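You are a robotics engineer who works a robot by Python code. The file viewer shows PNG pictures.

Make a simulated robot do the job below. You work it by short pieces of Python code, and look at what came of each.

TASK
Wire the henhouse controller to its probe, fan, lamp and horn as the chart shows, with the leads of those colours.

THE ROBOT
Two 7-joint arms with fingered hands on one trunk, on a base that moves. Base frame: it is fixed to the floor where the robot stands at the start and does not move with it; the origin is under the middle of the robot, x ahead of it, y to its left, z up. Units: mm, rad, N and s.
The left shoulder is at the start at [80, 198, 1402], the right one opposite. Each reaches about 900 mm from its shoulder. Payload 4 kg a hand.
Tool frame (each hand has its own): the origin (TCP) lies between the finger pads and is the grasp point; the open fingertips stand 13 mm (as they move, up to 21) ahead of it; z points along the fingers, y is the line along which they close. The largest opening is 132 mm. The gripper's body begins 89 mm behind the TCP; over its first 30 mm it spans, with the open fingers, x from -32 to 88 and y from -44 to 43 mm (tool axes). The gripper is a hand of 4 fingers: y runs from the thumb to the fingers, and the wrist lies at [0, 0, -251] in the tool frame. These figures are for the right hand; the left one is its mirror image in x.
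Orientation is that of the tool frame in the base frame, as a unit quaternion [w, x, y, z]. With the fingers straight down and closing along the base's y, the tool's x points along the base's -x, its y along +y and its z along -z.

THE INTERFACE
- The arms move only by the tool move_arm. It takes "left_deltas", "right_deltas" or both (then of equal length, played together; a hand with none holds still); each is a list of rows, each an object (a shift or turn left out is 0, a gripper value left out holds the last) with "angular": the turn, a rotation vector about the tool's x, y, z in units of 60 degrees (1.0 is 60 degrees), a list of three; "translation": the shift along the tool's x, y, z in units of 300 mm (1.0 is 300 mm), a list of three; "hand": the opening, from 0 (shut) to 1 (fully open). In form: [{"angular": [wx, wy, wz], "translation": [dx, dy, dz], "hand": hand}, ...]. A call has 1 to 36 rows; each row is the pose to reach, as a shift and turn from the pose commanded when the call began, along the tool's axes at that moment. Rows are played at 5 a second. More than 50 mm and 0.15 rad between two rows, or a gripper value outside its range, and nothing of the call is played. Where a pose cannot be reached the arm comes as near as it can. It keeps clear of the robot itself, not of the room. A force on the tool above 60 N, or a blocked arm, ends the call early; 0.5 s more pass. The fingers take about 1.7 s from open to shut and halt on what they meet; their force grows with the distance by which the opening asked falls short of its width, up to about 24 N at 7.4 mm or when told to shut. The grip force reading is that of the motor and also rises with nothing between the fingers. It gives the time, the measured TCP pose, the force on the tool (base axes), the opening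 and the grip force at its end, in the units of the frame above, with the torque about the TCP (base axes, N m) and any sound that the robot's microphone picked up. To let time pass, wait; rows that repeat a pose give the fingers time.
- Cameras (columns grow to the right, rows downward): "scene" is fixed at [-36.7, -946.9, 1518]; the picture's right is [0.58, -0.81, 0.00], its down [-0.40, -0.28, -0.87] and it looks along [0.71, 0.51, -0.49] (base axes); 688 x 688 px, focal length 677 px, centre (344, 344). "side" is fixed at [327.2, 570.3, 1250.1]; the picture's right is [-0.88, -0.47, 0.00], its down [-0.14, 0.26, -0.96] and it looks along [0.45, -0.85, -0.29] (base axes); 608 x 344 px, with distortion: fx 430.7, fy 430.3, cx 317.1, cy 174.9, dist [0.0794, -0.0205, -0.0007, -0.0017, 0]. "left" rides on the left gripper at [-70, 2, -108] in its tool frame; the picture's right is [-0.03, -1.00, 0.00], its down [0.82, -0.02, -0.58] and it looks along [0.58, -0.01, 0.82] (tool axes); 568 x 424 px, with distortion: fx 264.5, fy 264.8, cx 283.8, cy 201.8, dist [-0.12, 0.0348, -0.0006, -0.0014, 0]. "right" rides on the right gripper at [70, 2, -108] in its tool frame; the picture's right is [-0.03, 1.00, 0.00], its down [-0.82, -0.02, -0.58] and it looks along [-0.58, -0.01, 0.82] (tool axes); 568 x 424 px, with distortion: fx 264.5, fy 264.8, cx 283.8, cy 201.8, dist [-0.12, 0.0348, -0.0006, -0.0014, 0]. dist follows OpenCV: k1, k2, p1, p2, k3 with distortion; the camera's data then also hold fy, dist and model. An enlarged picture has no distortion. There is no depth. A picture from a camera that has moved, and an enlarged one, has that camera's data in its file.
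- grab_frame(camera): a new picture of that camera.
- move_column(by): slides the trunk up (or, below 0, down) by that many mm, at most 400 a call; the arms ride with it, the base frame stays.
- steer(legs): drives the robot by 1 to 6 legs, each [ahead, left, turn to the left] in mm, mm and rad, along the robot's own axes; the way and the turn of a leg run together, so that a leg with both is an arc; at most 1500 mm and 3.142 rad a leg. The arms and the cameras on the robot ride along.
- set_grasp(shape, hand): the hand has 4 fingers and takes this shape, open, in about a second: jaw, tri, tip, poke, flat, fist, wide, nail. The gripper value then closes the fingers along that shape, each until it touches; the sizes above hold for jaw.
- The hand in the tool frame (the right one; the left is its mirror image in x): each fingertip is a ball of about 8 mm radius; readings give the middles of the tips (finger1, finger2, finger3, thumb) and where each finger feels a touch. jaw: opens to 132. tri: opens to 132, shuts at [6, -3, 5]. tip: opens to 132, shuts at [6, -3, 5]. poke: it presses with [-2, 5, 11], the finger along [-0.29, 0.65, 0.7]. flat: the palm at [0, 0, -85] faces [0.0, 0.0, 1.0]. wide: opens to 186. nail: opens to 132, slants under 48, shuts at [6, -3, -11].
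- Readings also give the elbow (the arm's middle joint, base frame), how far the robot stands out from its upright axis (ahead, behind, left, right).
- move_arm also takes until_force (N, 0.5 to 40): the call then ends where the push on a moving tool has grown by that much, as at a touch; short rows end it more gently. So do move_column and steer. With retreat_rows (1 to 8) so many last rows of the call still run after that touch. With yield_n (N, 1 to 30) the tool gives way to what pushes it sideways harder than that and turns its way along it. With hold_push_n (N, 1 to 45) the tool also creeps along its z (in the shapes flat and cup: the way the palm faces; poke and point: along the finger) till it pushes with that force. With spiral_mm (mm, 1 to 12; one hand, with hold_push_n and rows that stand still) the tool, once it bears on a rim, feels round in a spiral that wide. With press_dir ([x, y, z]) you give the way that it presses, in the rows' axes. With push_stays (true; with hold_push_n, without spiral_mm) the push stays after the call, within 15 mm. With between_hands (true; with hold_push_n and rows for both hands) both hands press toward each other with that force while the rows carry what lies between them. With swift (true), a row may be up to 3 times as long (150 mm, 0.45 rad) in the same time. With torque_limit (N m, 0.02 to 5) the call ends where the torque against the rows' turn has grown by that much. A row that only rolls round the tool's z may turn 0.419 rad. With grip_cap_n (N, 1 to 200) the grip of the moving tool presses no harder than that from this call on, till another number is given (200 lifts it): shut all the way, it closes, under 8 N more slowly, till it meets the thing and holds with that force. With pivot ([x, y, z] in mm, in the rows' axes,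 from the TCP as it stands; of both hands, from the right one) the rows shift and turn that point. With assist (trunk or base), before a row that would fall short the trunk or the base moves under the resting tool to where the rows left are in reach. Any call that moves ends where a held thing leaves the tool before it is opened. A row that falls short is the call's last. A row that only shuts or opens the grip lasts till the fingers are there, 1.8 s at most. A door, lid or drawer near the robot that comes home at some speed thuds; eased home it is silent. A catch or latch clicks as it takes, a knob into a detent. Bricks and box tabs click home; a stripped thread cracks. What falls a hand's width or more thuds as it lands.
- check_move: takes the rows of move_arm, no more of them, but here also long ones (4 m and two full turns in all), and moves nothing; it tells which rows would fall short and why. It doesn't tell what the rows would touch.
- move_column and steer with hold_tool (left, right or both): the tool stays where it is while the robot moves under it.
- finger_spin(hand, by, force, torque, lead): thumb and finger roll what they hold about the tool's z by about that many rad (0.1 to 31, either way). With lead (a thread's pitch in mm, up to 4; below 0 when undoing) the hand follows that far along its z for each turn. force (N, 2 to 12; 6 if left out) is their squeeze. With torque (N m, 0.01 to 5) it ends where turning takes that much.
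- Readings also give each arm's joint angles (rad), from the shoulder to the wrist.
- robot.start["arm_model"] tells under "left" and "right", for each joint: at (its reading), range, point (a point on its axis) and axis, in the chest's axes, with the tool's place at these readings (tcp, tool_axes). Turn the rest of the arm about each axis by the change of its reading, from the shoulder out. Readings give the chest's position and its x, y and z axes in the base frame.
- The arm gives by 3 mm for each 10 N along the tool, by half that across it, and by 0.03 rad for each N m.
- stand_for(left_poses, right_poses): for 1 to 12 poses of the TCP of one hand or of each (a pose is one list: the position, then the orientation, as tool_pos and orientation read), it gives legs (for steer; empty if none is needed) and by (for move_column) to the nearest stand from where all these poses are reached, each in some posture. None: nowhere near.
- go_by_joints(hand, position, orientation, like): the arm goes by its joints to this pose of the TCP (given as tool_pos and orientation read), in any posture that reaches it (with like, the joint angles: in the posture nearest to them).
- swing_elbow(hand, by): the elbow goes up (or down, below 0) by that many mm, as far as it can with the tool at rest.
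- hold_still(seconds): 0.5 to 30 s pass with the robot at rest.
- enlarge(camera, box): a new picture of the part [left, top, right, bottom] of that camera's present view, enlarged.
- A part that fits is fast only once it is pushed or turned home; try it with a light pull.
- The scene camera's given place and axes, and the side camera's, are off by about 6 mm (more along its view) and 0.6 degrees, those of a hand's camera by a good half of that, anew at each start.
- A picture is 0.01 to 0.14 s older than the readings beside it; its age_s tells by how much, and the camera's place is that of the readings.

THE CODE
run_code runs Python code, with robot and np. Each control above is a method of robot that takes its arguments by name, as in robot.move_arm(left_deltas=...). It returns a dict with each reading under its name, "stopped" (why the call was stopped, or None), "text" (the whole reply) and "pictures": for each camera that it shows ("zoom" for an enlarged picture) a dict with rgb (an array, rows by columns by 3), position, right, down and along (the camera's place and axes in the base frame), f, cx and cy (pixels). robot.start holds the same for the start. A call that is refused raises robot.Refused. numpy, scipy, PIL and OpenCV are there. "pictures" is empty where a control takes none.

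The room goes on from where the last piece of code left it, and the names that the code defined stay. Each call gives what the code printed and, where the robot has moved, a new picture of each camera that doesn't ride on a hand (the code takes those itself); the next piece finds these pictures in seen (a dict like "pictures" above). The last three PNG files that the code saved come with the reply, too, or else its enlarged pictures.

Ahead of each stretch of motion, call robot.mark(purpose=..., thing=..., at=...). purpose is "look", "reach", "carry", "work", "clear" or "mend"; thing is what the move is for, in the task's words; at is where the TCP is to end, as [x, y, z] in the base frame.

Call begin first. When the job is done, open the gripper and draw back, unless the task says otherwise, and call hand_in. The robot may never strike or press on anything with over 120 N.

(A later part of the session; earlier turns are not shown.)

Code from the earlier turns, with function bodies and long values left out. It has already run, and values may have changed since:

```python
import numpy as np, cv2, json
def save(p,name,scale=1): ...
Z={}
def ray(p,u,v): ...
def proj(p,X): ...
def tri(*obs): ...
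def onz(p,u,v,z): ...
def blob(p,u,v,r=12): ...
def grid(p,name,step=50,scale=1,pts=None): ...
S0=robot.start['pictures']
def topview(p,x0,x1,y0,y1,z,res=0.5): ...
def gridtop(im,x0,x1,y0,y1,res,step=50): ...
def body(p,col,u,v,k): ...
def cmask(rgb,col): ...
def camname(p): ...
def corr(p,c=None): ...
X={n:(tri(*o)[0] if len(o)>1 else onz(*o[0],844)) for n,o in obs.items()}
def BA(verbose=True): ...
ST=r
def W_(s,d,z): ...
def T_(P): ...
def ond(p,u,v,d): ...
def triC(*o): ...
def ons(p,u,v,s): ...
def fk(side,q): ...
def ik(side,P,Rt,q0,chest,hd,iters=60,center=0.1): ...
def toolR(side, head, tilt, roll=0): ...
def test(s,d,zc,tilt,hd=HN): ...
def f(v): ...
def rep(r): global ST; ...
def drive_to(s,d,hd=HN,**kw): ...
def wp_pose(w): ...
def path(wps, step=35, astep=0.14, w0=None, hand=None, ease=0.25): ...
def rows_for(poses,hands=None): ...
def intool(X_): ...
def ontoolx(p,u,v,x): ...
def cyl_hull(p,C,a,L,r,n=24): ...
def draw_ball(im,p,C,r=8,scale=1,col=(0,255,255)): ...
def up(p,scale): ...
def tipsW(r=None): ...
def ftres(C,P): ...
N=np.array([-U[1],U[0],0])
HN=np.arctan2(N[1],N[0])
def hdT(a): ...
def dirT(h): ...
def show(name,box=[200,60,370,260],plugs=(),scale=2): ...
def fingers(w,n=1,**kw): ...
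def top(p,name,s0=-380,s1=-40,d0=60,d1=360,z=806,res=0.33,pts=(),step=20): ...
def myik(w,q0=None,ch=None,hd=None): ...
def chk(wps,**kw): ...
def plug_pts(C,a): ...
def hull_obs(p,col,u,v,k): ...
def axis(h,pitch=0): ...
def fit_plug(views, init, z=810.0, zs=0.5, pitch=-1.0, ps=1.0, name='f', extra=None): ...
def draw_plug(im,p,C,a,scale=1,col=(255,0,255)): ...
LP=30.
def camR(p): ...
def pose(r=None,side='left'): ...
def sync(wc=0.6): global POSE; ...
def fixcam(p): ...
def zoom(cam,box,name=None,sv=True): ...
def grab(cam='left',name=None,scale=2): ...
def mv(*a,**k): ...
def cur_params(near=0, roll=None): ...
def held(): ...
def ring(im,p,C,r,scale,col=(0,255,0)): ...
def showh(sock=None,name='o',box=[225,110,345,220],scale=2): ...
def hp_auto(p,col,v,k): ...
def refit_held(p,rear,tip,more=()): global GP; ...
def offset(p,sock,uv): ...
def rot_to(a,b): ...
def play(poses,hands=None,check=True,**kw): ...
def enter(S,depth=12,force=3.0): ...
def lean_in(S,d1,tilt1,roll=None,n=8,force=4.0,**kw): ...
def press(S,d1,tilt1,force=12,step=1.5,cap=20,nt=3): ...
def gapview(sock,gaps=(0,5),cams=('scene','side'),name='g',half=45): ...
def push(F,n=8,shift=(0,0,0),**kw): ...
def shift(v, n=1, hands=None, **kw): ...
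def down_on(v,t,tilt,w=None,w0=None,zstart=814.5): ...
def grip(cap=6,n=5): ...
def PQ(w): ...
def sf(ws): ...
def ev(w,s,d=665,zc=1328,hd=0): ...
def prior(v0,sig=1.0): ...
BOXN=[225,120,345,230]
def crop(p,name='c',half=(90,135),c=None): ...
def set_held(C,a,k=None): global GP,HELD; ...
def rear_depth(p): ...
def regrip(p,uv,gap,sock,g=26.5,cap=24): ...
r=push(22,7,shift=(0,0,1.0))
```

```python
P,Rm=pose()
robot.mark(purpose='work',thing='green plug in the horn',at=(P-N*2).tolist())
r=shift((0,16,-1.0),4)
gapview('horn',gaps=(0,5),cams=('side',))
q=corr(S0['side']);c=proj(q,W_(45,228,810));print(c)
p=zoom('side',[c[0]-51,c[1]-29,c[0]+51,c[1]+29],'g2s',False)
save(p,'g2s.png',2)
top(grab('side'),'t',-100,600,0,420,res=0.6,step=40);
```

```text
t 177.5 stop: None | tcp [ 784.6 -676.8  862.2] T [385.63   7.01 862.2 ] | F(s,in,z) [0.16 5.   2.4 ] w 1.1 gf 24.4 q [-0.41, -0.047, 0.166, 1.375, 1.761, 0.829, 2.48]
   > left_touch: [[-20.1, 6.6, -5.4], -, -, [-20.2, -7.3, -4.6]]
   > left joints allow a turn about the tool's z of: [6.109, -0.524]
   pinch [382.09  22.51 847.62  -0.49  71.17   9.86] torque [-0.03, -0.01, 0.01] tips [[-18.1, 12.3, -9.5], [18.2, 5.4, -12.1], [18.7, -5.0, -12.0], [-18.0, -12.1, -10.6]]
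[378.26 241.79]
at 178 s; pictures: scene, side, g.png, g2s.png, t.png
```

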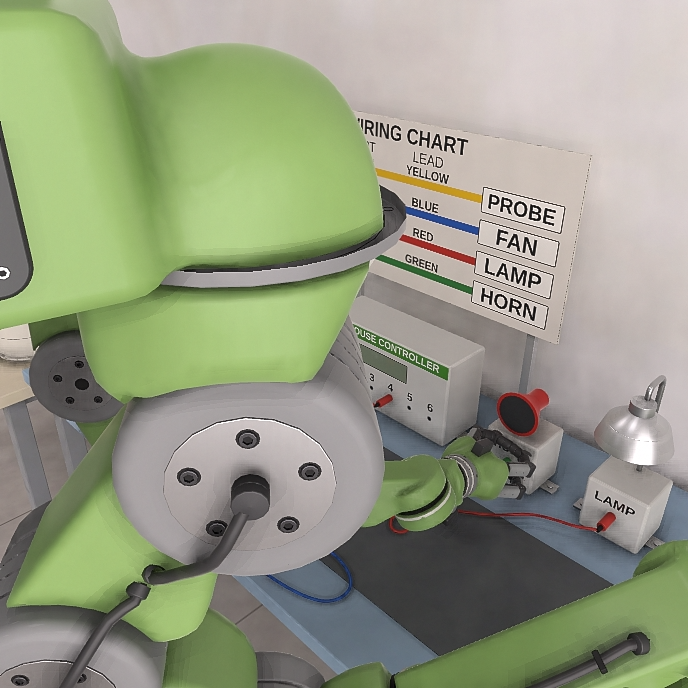

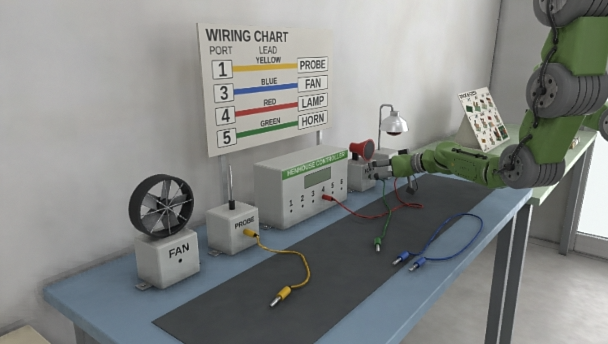

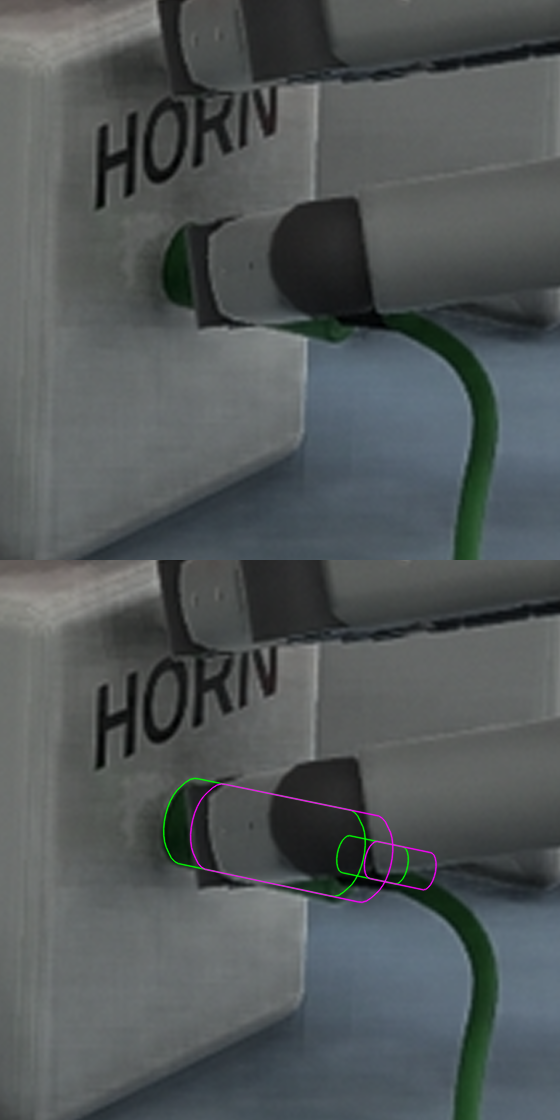

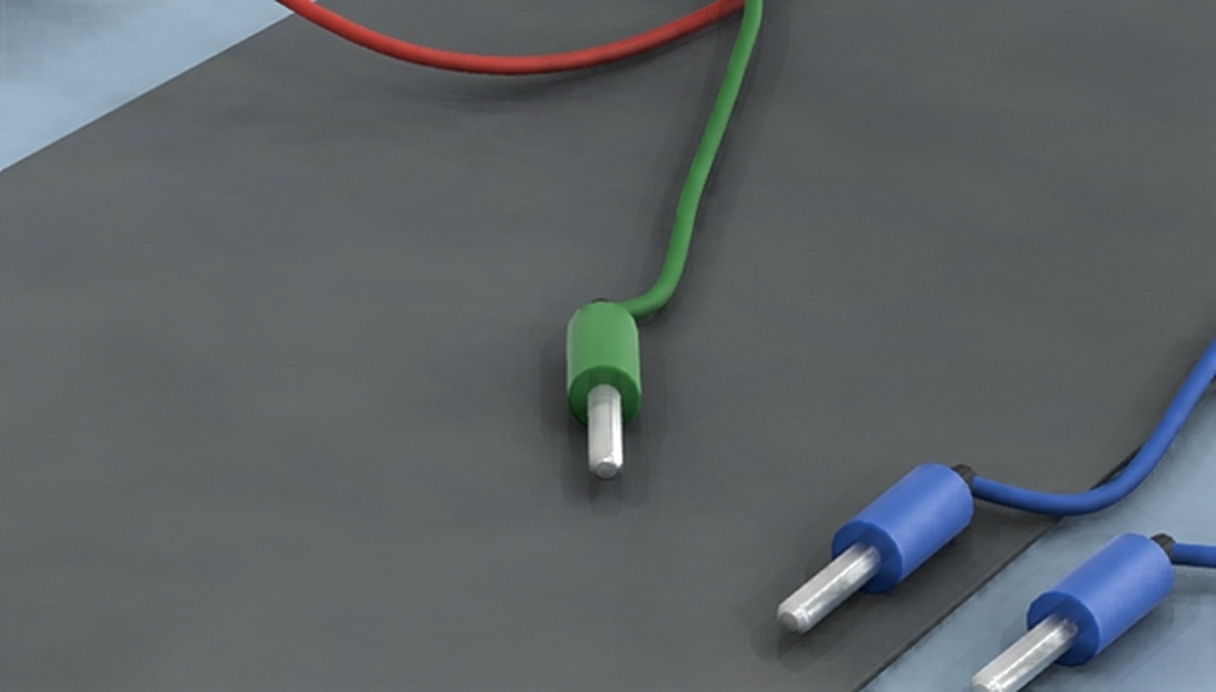

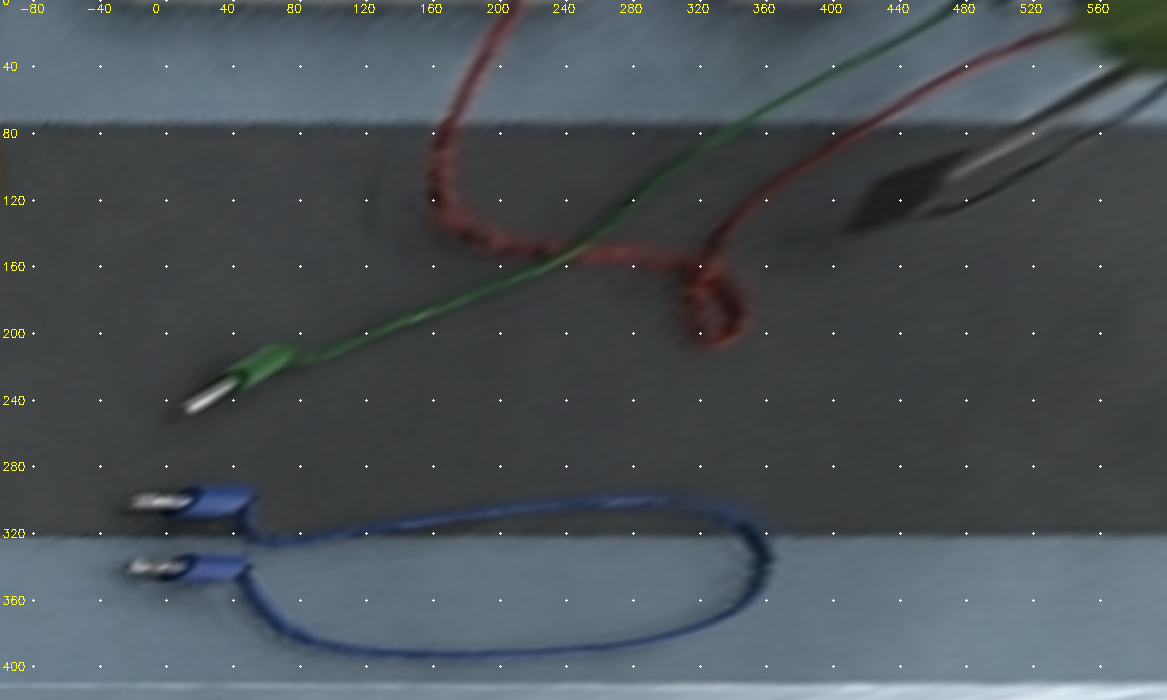

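```python
p=Z['g2s']
vG2=fit_plug([(p,hp_auto(p,'G',(50,225),24),{'tip':np.array([302.7,230.5])},1)],(50,225,122),pitch=-1,ps=0.7,zs=0.3)
x,y,h=ST['robot x, y, heading'];b=T_([x,y,0]);print(b,np.degrees(h-HN))
for w in ([58,220,812,123,46,0],[58,220,812,115,46,0],[58,220,812,123,42,0],[58,220,838,123,46,0],[179.9,66,845.4,0,47,30],[179.9,44,845.4,0,47,30],[179.9,44,845.4,0,71,30],[179.9,22,845.4,0,71,30]):
    q,ep,er,mg=myik(w);print(w,ev(w,b[0],b[1],1330,np.degrees(h-HN)),q.round(2),round(ep,1),round(mg,2))
print([j['range'] for j in robot.start['arm_model']['left']['joints']] if 'joints' in robot.start['arm_model']['left'] else robot.start['arm_model']['left'].keys())
```

```text
plug [ 46.88 226.81 810.01 113.83  -1.31] cost 17.7
[365.56 650.75   0.  ] -12.908801545212738
[58, 220, 812, 123, 46, 0]  0.23 [ 0.22 -0.01  0.35  1.26  1.27  2.69  2.4 ] 0.0 0.17
[58, 220, 812, 115, 46, 0]  0.35 [ 0.19 -0.04  0.29  1.39  1.35  2.56  2.41] 0.0 0.31
[58, 220, 812, 123, 42, 0]  0.26 [ 0.24 -0.03  0.35  1.33  1.35  2.66  2.41] 0.0 0.2
[58, 220, 838, 123, 46, 0]  0.15 [ 0.21 -0.12  0.59  1.18  1.18  2.78  2.29] 0.0 0.08
[179.9, 66, 845.4, 0, 47, 30]  0.71 [-0.04 -0.28  0.35  1.6   2.15  1.16  1.47] 0.0 0.71
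[179.9, 44, 845.4, 0, 47, 30]  0.70 [-0.03 -0.22  0.36  1.53  2.16  1.14  1.46] 0.0 0.7
[179.9, 44, 845.4, 0, 71, 30]  0.73 [ 0.07 -0.31  0.2   1.56  1.98  0.42  2.04] 0.0 0.66
[179.9, 22, 845.4, 0, 71, 30]  0.75 [ 0.08 -0.26  0.22  1.49  2.    0.41  2.02] 0.0 0.67
dict_keys(['at', 'range', 'point', 'axis', 'slides', 'tcp', 'tool_axes'])
at 178 s; pictures: f.png
```

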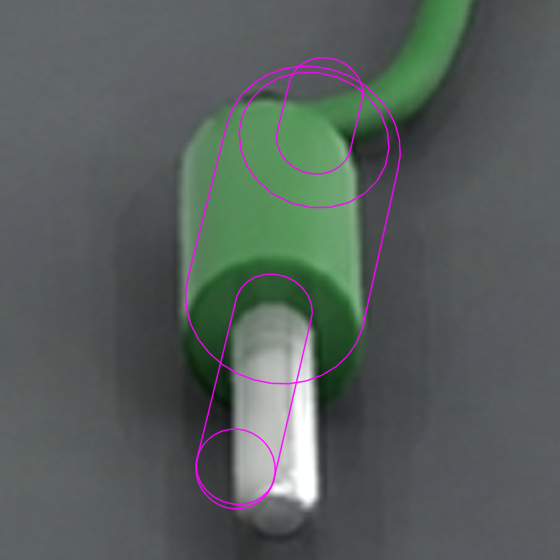

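```python
vG2=fit_plug([(p,None,{'tip':np.array([302.7,230.]),'front':np.array([302.2,199.]),'rear':np.array([300.8,166.5])},1)],(50,225,122),pitch=-0.5,ps=0.5,zs=0.2)
h=vG2[3];g=vG2[:3]-16*dirT(h)
wps=[[382,38,870,0,65,9],[370,78,888,3,57,5],[290,150,900,30,48,0],[160,185,890,80,44,0],[g[0]+10,g[1]-5,856,h-8,44,0],[g[0],g[1],838,h-4,44,0]]
sync();chk(wps,step=40,astep=0.13);chk(wps+[[g[0]-4,g[1]+3,812,h,44,0]],step=40,astep=0.13)
```

```text
plug [ 40.45 228.49 810.   120.59   0.67] cost 1.7
19 every row is in reach
20 every row is in reach
at 178 s; pictures: scene, side, f.png
```

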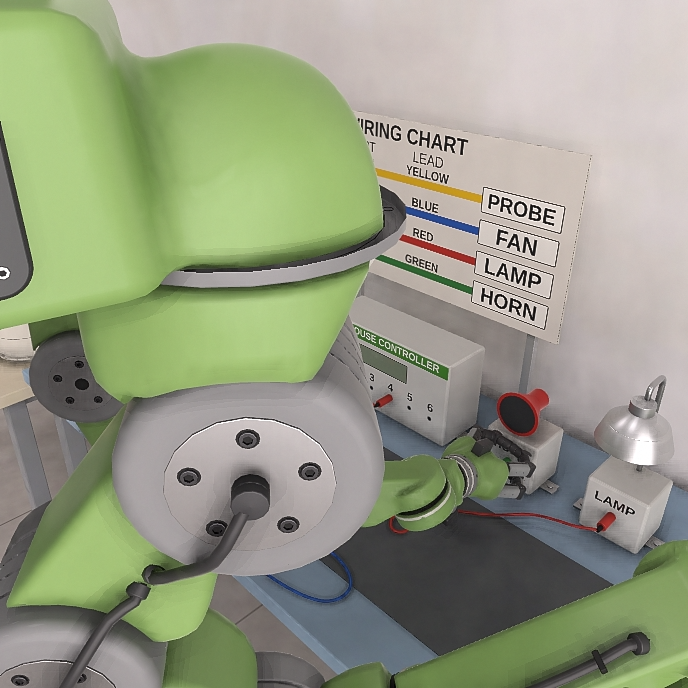

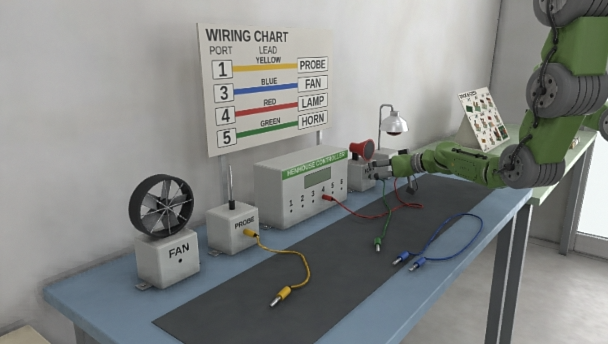

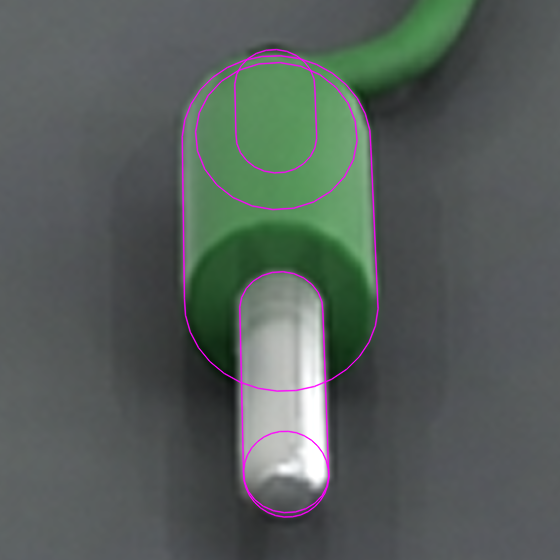

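```python
robot.mark(purpose='clear',thing='green plug in the horn',at=wp_pose(wps[1])[0].tolist())
fingers(23,grip_cap_n=6)
THING='green lead, second plug'
GP=np.array([-18.,0,-11])
robot.mark(purpose='reach',thing=THING,at=wp_pose(wps[-1])[0].tolist())
wps[-1][4]=45
mv(wps,hand=(23/132,21/132),step=40,astep=0.13)
sync();p=show('pre',[150,0,420,220],plugs=[(W_(*vG2[:3]),axis(vG2[3],0))])
```

```text
t 179.4 stop: None | tcp [ 784.2 -676.5  862.5] T [385.4    7.46 862.5 ] | F(s,in,z) [ 0.41  1.19 -0.3 ] w 22.7 gf 0.1 q [-0.408, -0.045, 0.168, 1.375, 1.768, 0.829, 2.473]
   > left joints allow a turn about the tool's z of: [6.109, -0.524]
   tips [[-17.5, 20.2, -11.2], [17.5, 19.7, -11.4], [18.1, -18.3, -10.8], [-19.6, -20.0, -11.3]]
t 183.8 stop: None | tcp [ 622.9 -293.9  843.1] T [ 35.54 231.06 843.1 ] | F(s,in,z) [ 0.49  0.69 -0.8 ] w 21.9 gf 0.0 q [0.213, -0.133, 0.478, 1.344, 1.274, 2.651, 2.297]
   > left joints allow a turn about the tool's z of: [5.934, -0.873]
   pinch [ 53.85 221.88 838.04 116.69  45.29   0.33] rows 19
at 184 s; pictures: scene, side, pre.png
```

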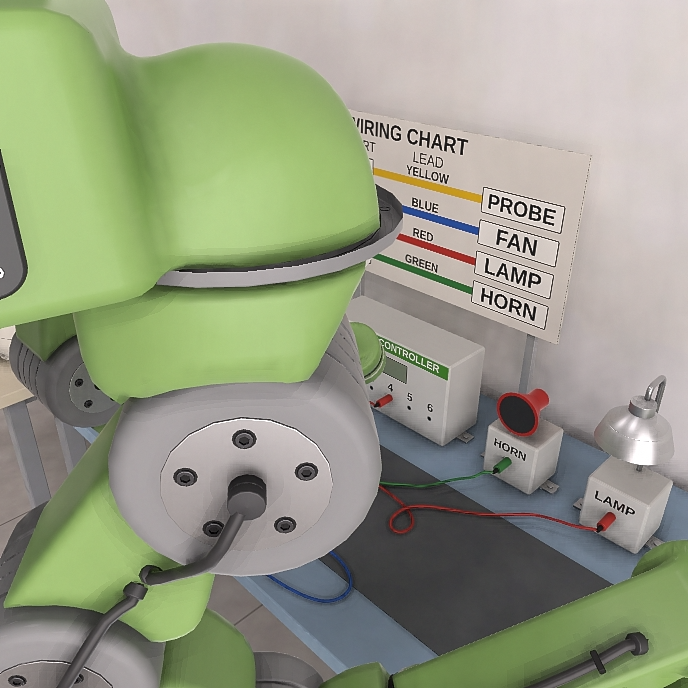

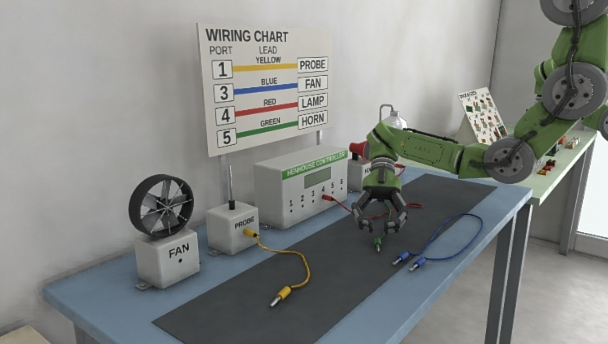

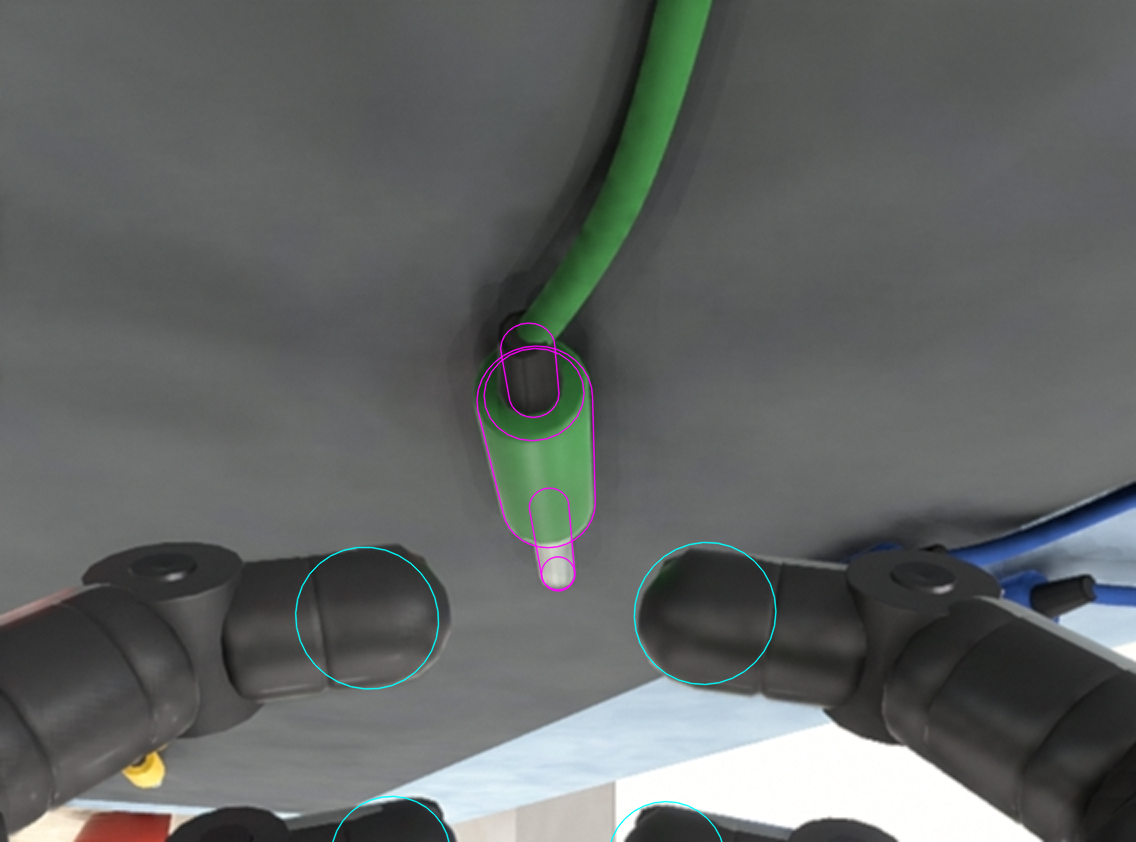

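```python
p=Z['pre']
v=fit_plug([(p,None,{'rear':np.array([266.5,193.5]),'tip':np.array([278.5,285.5])},1)],(vG2[0],vG2[1],vG2[3]),pitch=-0.3,ps=0.7,zs=0.3,extra=prior((vG2[0],vG2[1],vG2[3]),2.5))
vG2=v
down_on(v,-11.5,45.5,w=21)
p=show('o',BOXN,plugs=[(W_(*v[:3]),axis(v[3],v[4]))])
```

```text
plug [ 41.52 227.94 809.99 120.53   0.01] cost 0.2
t 186.2 stop: stopped in row 9 (left hand): the force on the tool changed by as much as was asked; the commanded pose now lies on the row's line, as far along as the tool got | tcp [ 621.4 -290.4  816.5] T [ 32.34 233.13 816.5 ] | F(s,in,z) [-1.24 -1.02  3.6 ] w 21.9 gf 0.1 q [0.232, -0.047, 0.365, 1.3, 1.363, 2.58, 2.45]
   > left_touch: [[-22.8, 14.2, -3.3], -, -, [-23.7, -12.1, -2.8]]
   > left joints allow a turn about the tool's z of: [6.109, -0.524]
   > stopped in row 9 (left hand): the force on the tool changed by as much as was asked; the commanded pose now lies on the row's line, as far along as the tool got
   pinch [ 50.01 222.75 811.49 120.36  45.17  -0.21] torque [-0.03, -0.05, 0.03] tips [[-17.7, 19.6, -11.4], [17.5, 19.7, -11.4], [17.8, -17.9, -10.9], [-18.3, -18.3, -11.2]]
at [ 50.24 222.02 811.22 120.31  45.25  -0.18] along -10.5 across -0.7
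at 186 s; pictures: scene, side, f.png, o.png
```

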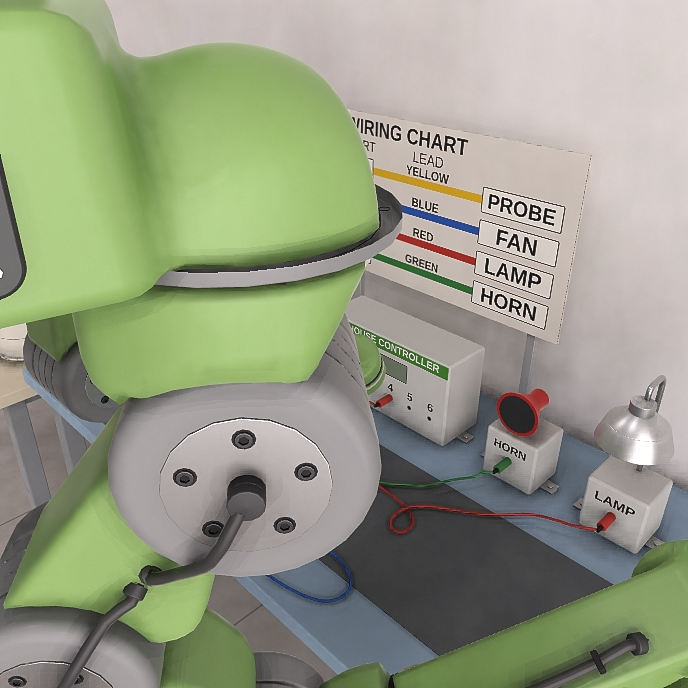

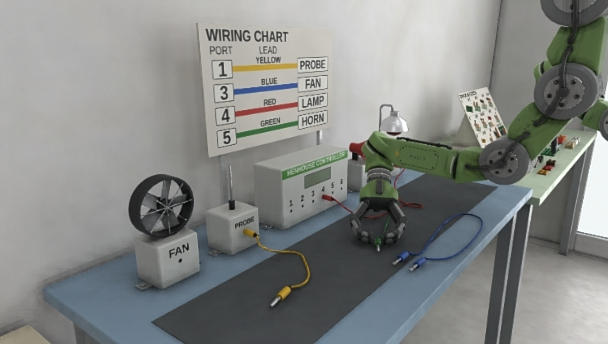

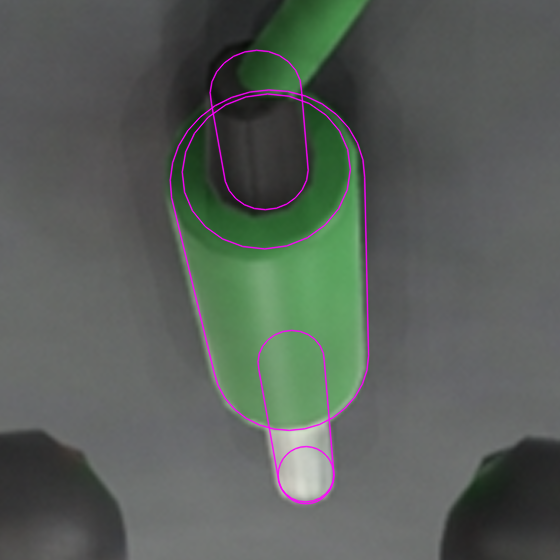

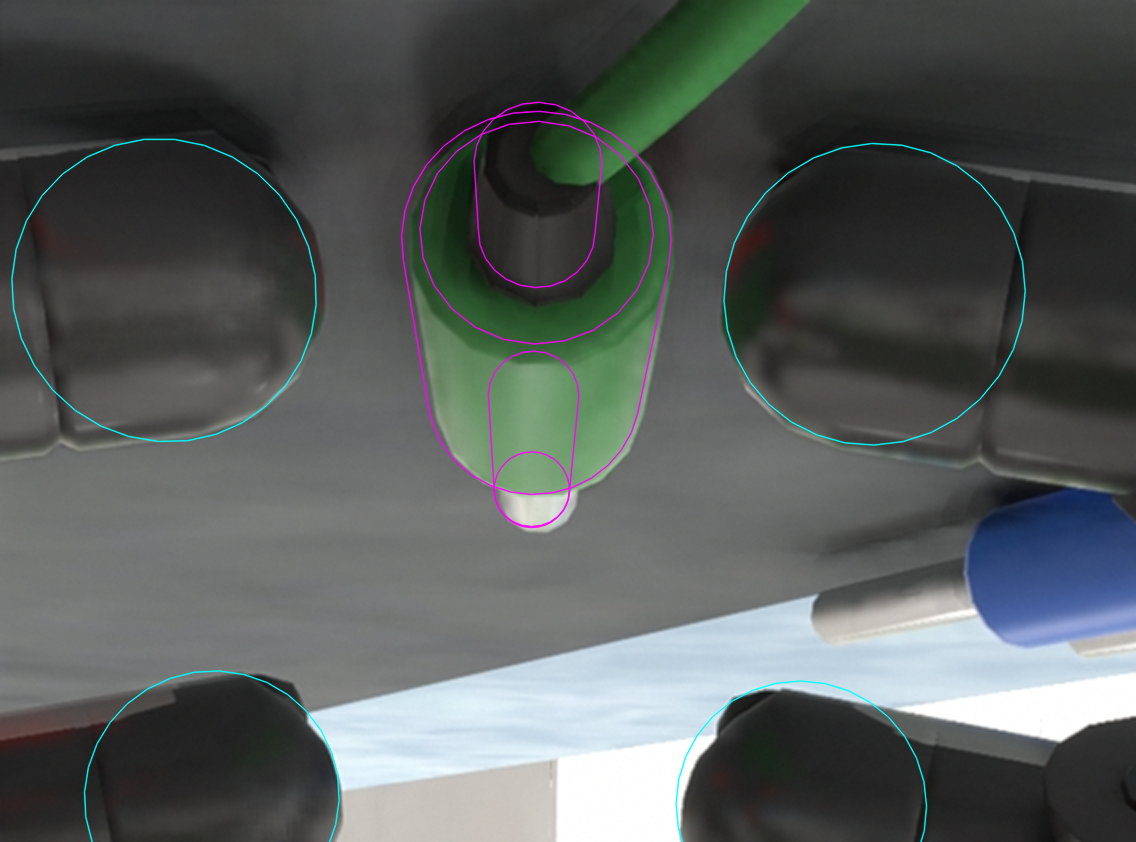

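```python
grip(6)
sync();c=cur_params(120)
Cc=np.array(c[:3])+11.0*dirT(c[3]);set_held(W_(Cc[0],Cc[1],c[2]-1.2),axis(c[3],0))
s5=T_(X['5'])
wps=[[c[0]+2,c[1]-1,832,c[3]-3,45.5,0],[95,200,865,85,45.5,4],[160,145,872,30,45.5,18],[179,92,855,2,45.5,29],[s5[0],68,846,0,45.5,30]]
robot.mark(purpose='carry',thing='green plug to port 5',at=wp_pose(wps[-1])[0].tolist())
mv(wps,step=30,astep=0.12)
sync()
p=showh('5','o',BOXN);crop(p)
gapview('5',gaps=(41,),cams=('side','scene'),half=70)
```

```text
t 187.7 stop: None | tcp [ 622.4 -291.3  816.1] T [ 33.06 231.99 816.1 ] | F(s,in,z) [-0.17  0.38  0.6 ] w 5.1 gf 3.1 q [0.23, -0.051, 0.367, 1.3, 1.361, 2.585, 2.447]
   > left_touch: [[-19.0, 5.9, -10.7], -, -, [-19.4, -8.1, -10.3]]
   > left joints allow a turn about the tool's z of: [6.109, -0.524]
   tips [[-17.6, 12.7, -10.9], [18.6, 5.7, -11.8], [17.8, -6.3, -12.1], [-18.3, -12.5, -11.8]]
held [-18.85  -0.   -10.15] [ 0.7  -0.    0.71] g 26.0 lean 45.2
t 192.6 stop: None | tcp [ 778.7 -470.4  852.3] T [183.19  47.69 852.3 ] | F(s,in,z) [ 0.   -0.61  0.  ] w 5.0 gf 2.8 q [-0.04, -0.274, 0.358, 1.602, 2.145, 1.196, 1.449]
   > left_touch: [[-19.0, 6.4, -9.8], -, -, [-19.6, -6.9, -10.3]]
   > left joints allow a turn about the tool's z of: [4.887, -1.571]
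   pinch [180.1   68.13 846.73   0.31  45.77  29.89] rows 21
at 193 s; pictures: scene, side, o.png, c.png, g.png
```

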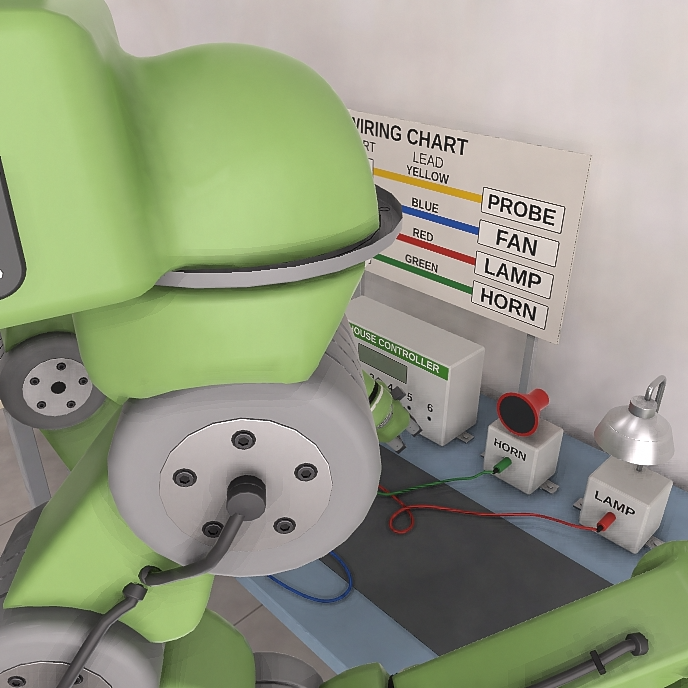

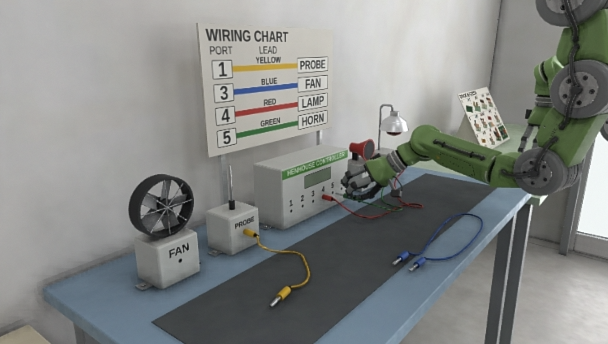

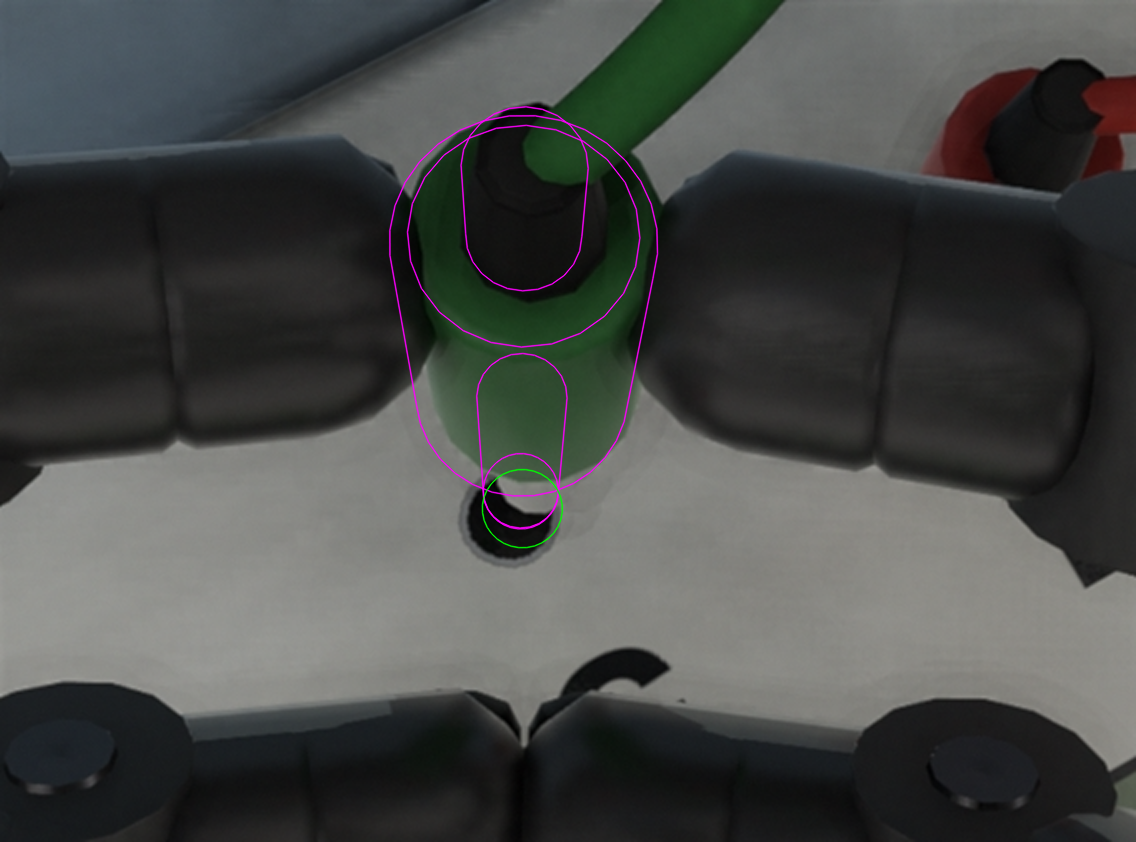

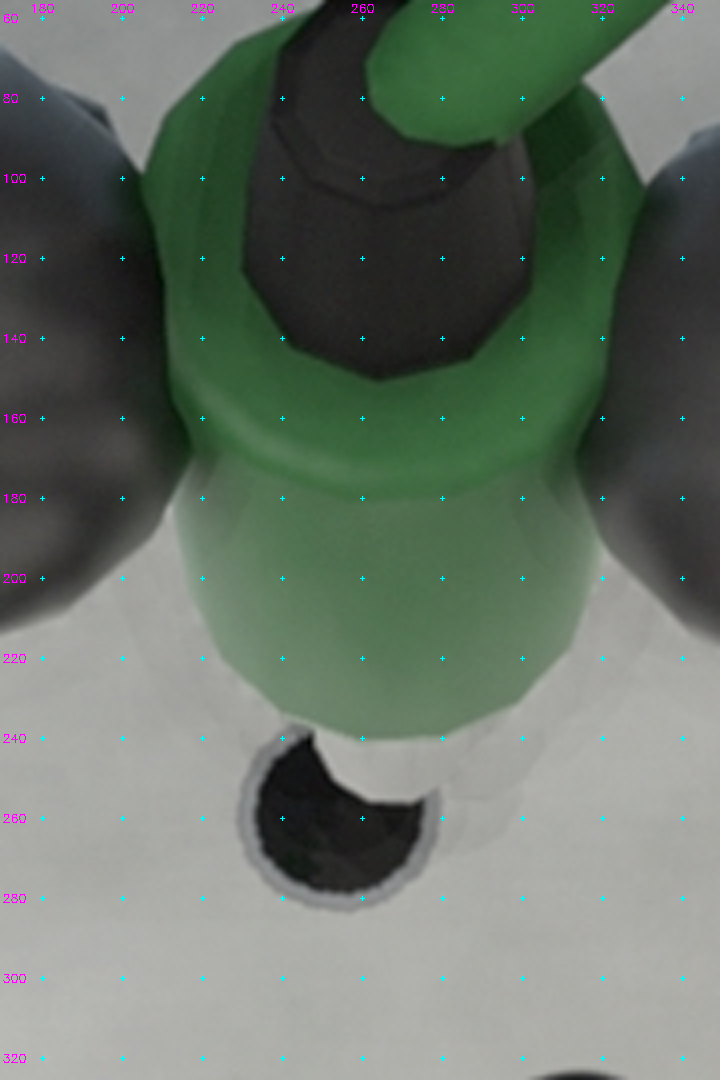

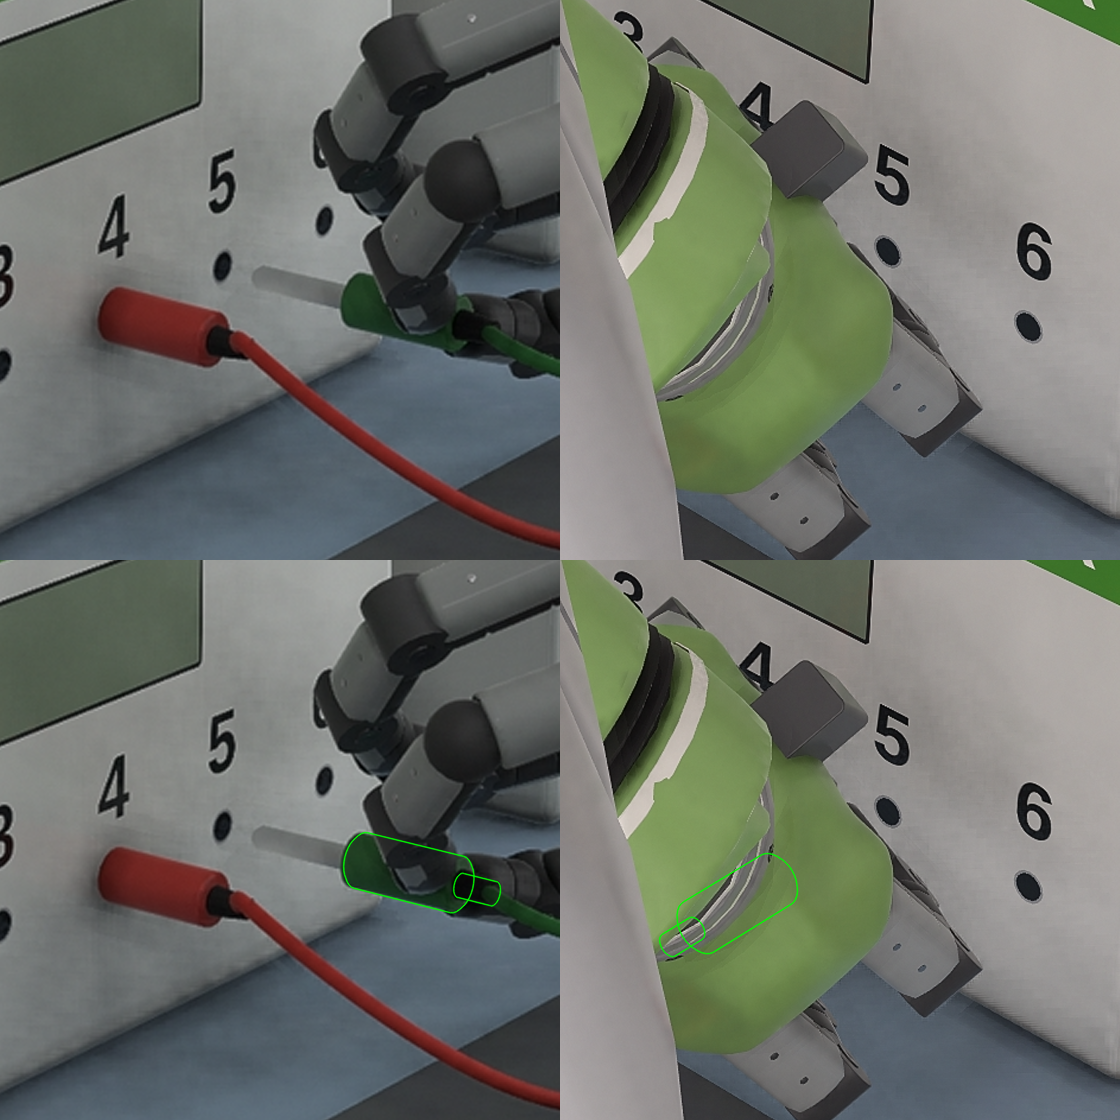

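```python
p=Z['o']
refit_held(p,np.array([266.7,117.]),np.array([267.,237.5]))
S=offset(p,'5',(254.3,259.3));SK=S
robot.mark(purpose='work',thing='green plug into port 5',at=wp_pose([S[0],25,S[2],0,72,30])[0].tolist())
r=enter(S,depth=11.5)
sync();c=cur_params(0);print(c);p=showh('5','o0',BOXN)
depth=HELD['g']+LP-c[1];print('depth',depth)
if depth>7:
    r=lean_in([S[0],0,S[2]],c[1],72,roll=30,n=7,force=6)
    sync();print(cur_params(0));p=show('o',BOXN)
    gapview('5',gaps=(0,20),cams=('side',),half=60)
```

```text
refit [ 0.13  0.77  0.04  1.12 -0.34]
held [-18.93  -0.59 -10.08] [ 0.69 -0.01  0.73] g 26.0 lean 46.5
socket seen [181.34  -0.   845.77] map [179.87  -0.1  845.42] tip [179.36  11.99 846.43] plug heading,pitch 1.1 -0.3
t 194.5 stop: None | tcp [ 799.9 -474.6  851.3] T [183.75  26.08 851.3 ] | F(s,in,z) [ 0.37 -0.95 -0.2 ] w 5.0 gf 3.0 q [-0.017, -0.213, 0.349, 1.541, 2.178, 1.162, 1.428]
   > left_touch: [[-18.9, 5.6, -10.3], -, -, [-19.4, -6.8, -9.5]]
   > left joints allow a turn about the tool's z of: [4.887, -1.571]
   pinch [179.69  46.47 845.97  -0.85  45.65  30.01] torque [0.03, 0.03, 0.01] tips [[-17.8, 12.2, -10.8], [18.6, 5.7, -11.8], [17.8, -6.6, -12.2], [-18.3, -12.5, -11.8]]
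[179.8   46.02 845.46  -0.8   45.67  29.98]
depth 9.990895779723502
t 196.4 stop: None | tcp [ 795.9 -479.8  859. ] T [189.55  29.15 859.  ] | F(s,in,z) [ 0.58 -1.02 -0.5 ] w 5.0 gf 2.7 q [0.093, -0.283, 0.126, 1.607, 2.007, 0.36, 2.032]
   > left_touch: [[-20.1, 6.3, -10.9], -, -, [-19.4, -6.6, -10.0]]
   > left joints allow a turn about the tool's z of: [6.283, -0.873]
   pinch [181.24  44.45 846.47  -1.25  71.82  30.21] torque [0.01, 0.03, -0.01] tips [[-17.8, 12.2, -10.8], [18.6, 5.7, -11.8], [17.8, -6.6, -12.2], [-18.3, -12.5, -11.8]]
[182.34  44.45 846.21  -1.19  71.92  30.15]
at 196 s; pictures: scene, side, o0.png, o.png, g.png
```

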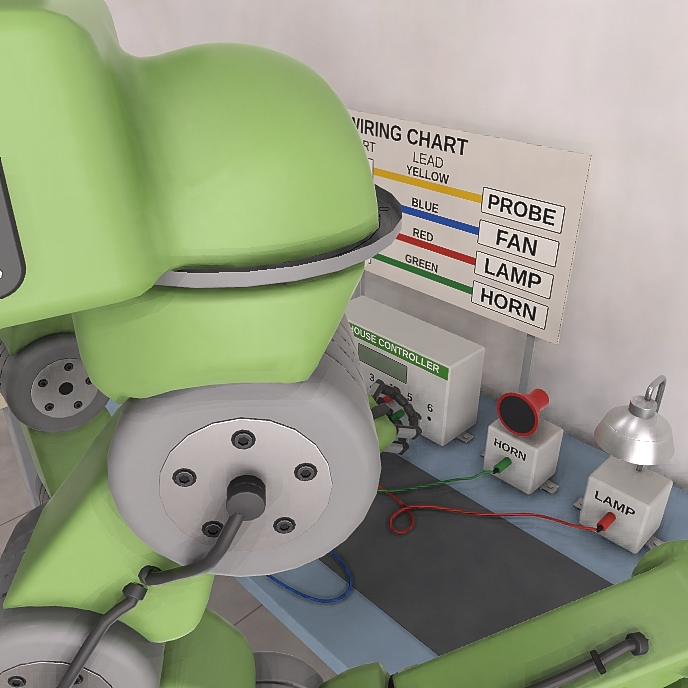

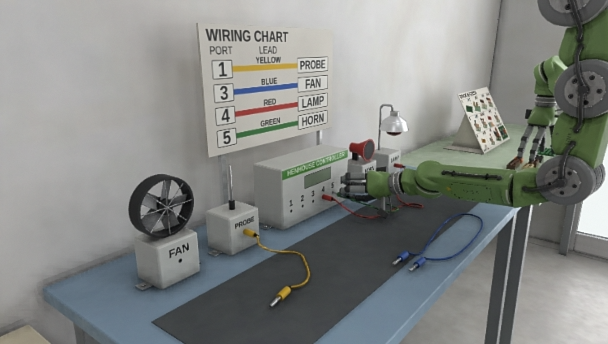

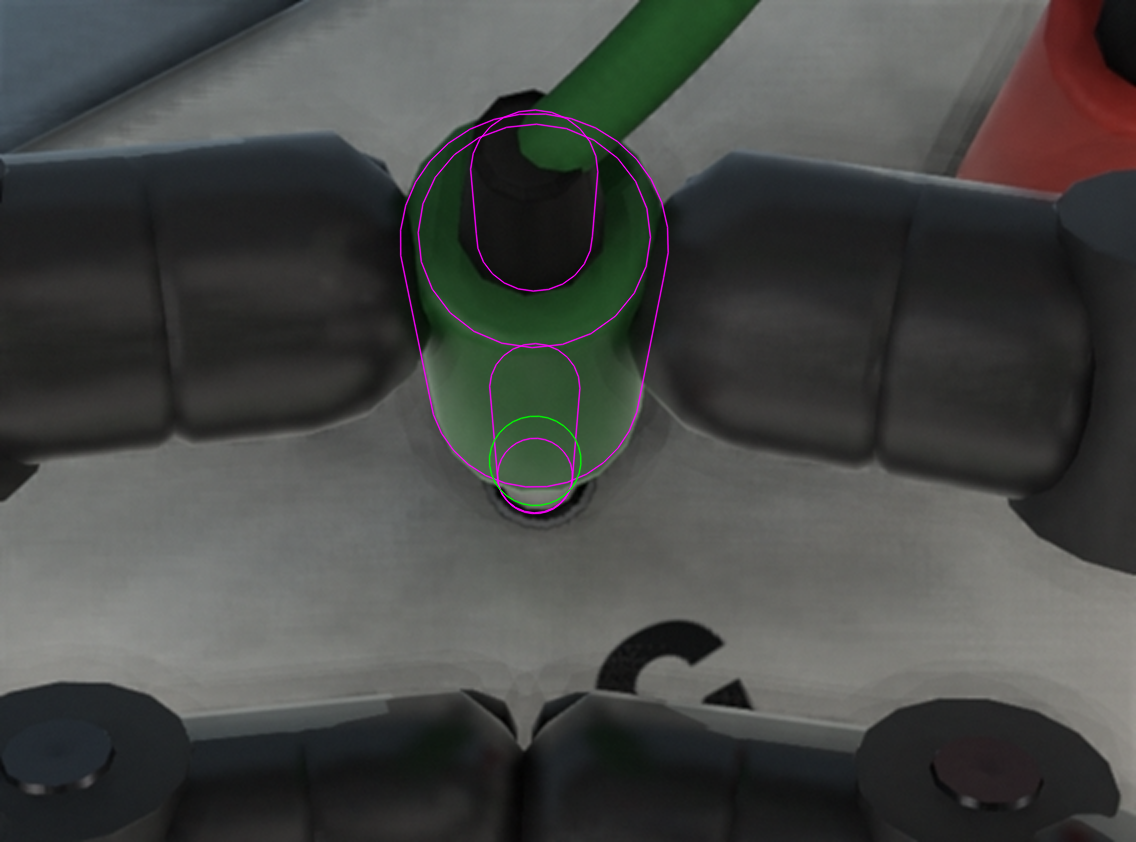

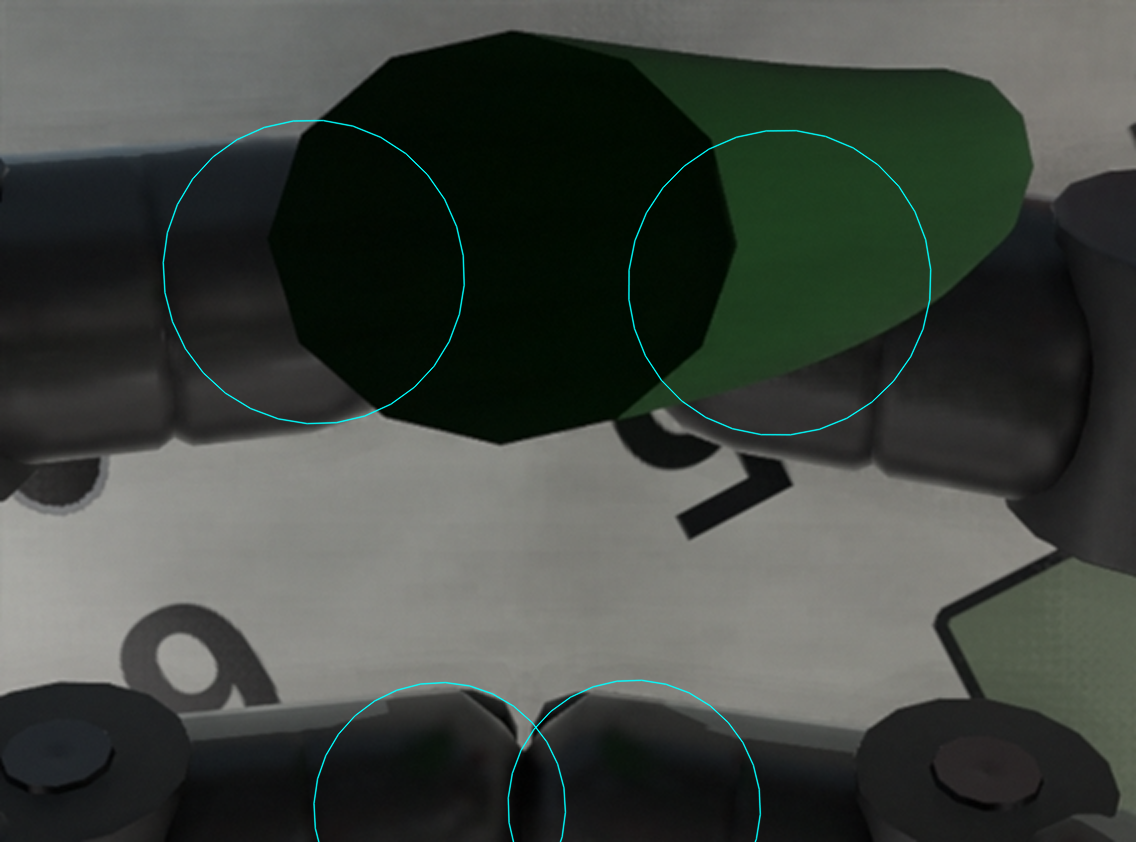

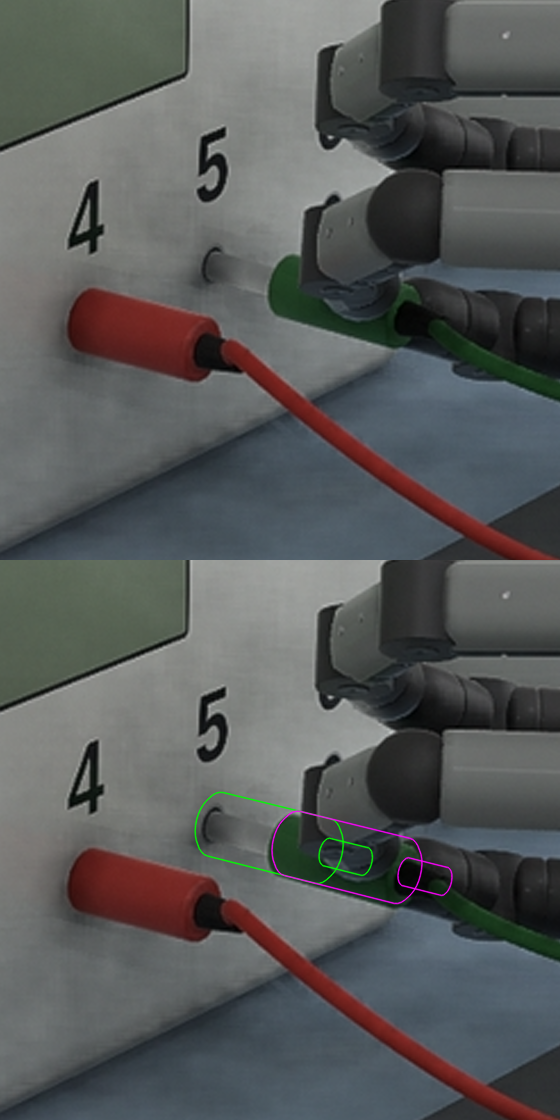

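```python
fingers(0,n=3,grip_cap_n=24)
r=push(21,18,shift=(0,0,0.7))
print(r.get('heard'))
sync();print(cur_params(0))
gapview('5',gaps=(0,5),cams=('side','scene'),half=50)
p=zoom('side',[320,160,440,228],'z1',False);save(p,'z1.png',2)
```

```text
t 197.3 stop: None | tcp [ 796.  -479.4  859.3] T [189.14  29.11 859.3 ] | F(s,in,z) [-1.21 -0.61 -0.5 ] w 3.6 gf 10.3 q [0.093, -0.283, 0.126, 1.607, 2.009, 0.361, 2.028]
   > left_touch: [[-19.8, 5.9, -7.5], -, -, [-19.0, -6.6, -8.5]]
   > left joints allow a turn about the tool's z of: [6.283, -0.873]
   tips [[-17.4, 12.1, -10.8], [17.6, 4.6, -11.0], [17.7, -6.0, -11.1], [-18.0, -11.7, -10.4]]
t 201.2 stop: None | tcp [ 819.7 -482.4  859. ] T [188.09   5.25 859.  ] | F(s,in,z) [ -1.85 -15.84   5.4 ] w 4.6 gf 23.3 q [0.101, -0.211, 0.148, 1.524, 2.07, 0.37, 1.958]
   > left_touch: [[-19.7, 6.6, -6.0], -, -, [-19.9, -6.2, -7.0]]
   > left joints allow a turn about the tool's z of: [6.283, -1.047]
   > heard: snap
   pinch [179.9   20.72 846.6   -1.07  71.27  30.21] torque [0.07, 0.28, 0.16] tips [[-17.3, 12.3, -11.6], [17.6, 4.6, -11.0], [17.7, -6.0, -11.1], [-19.4, -12.6, -11.7]]
snap
[180.46  19.94 846.8   -1.08  71.3   30.19]
at 201 s; pictures: scene, side, g.png, z1.png
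```

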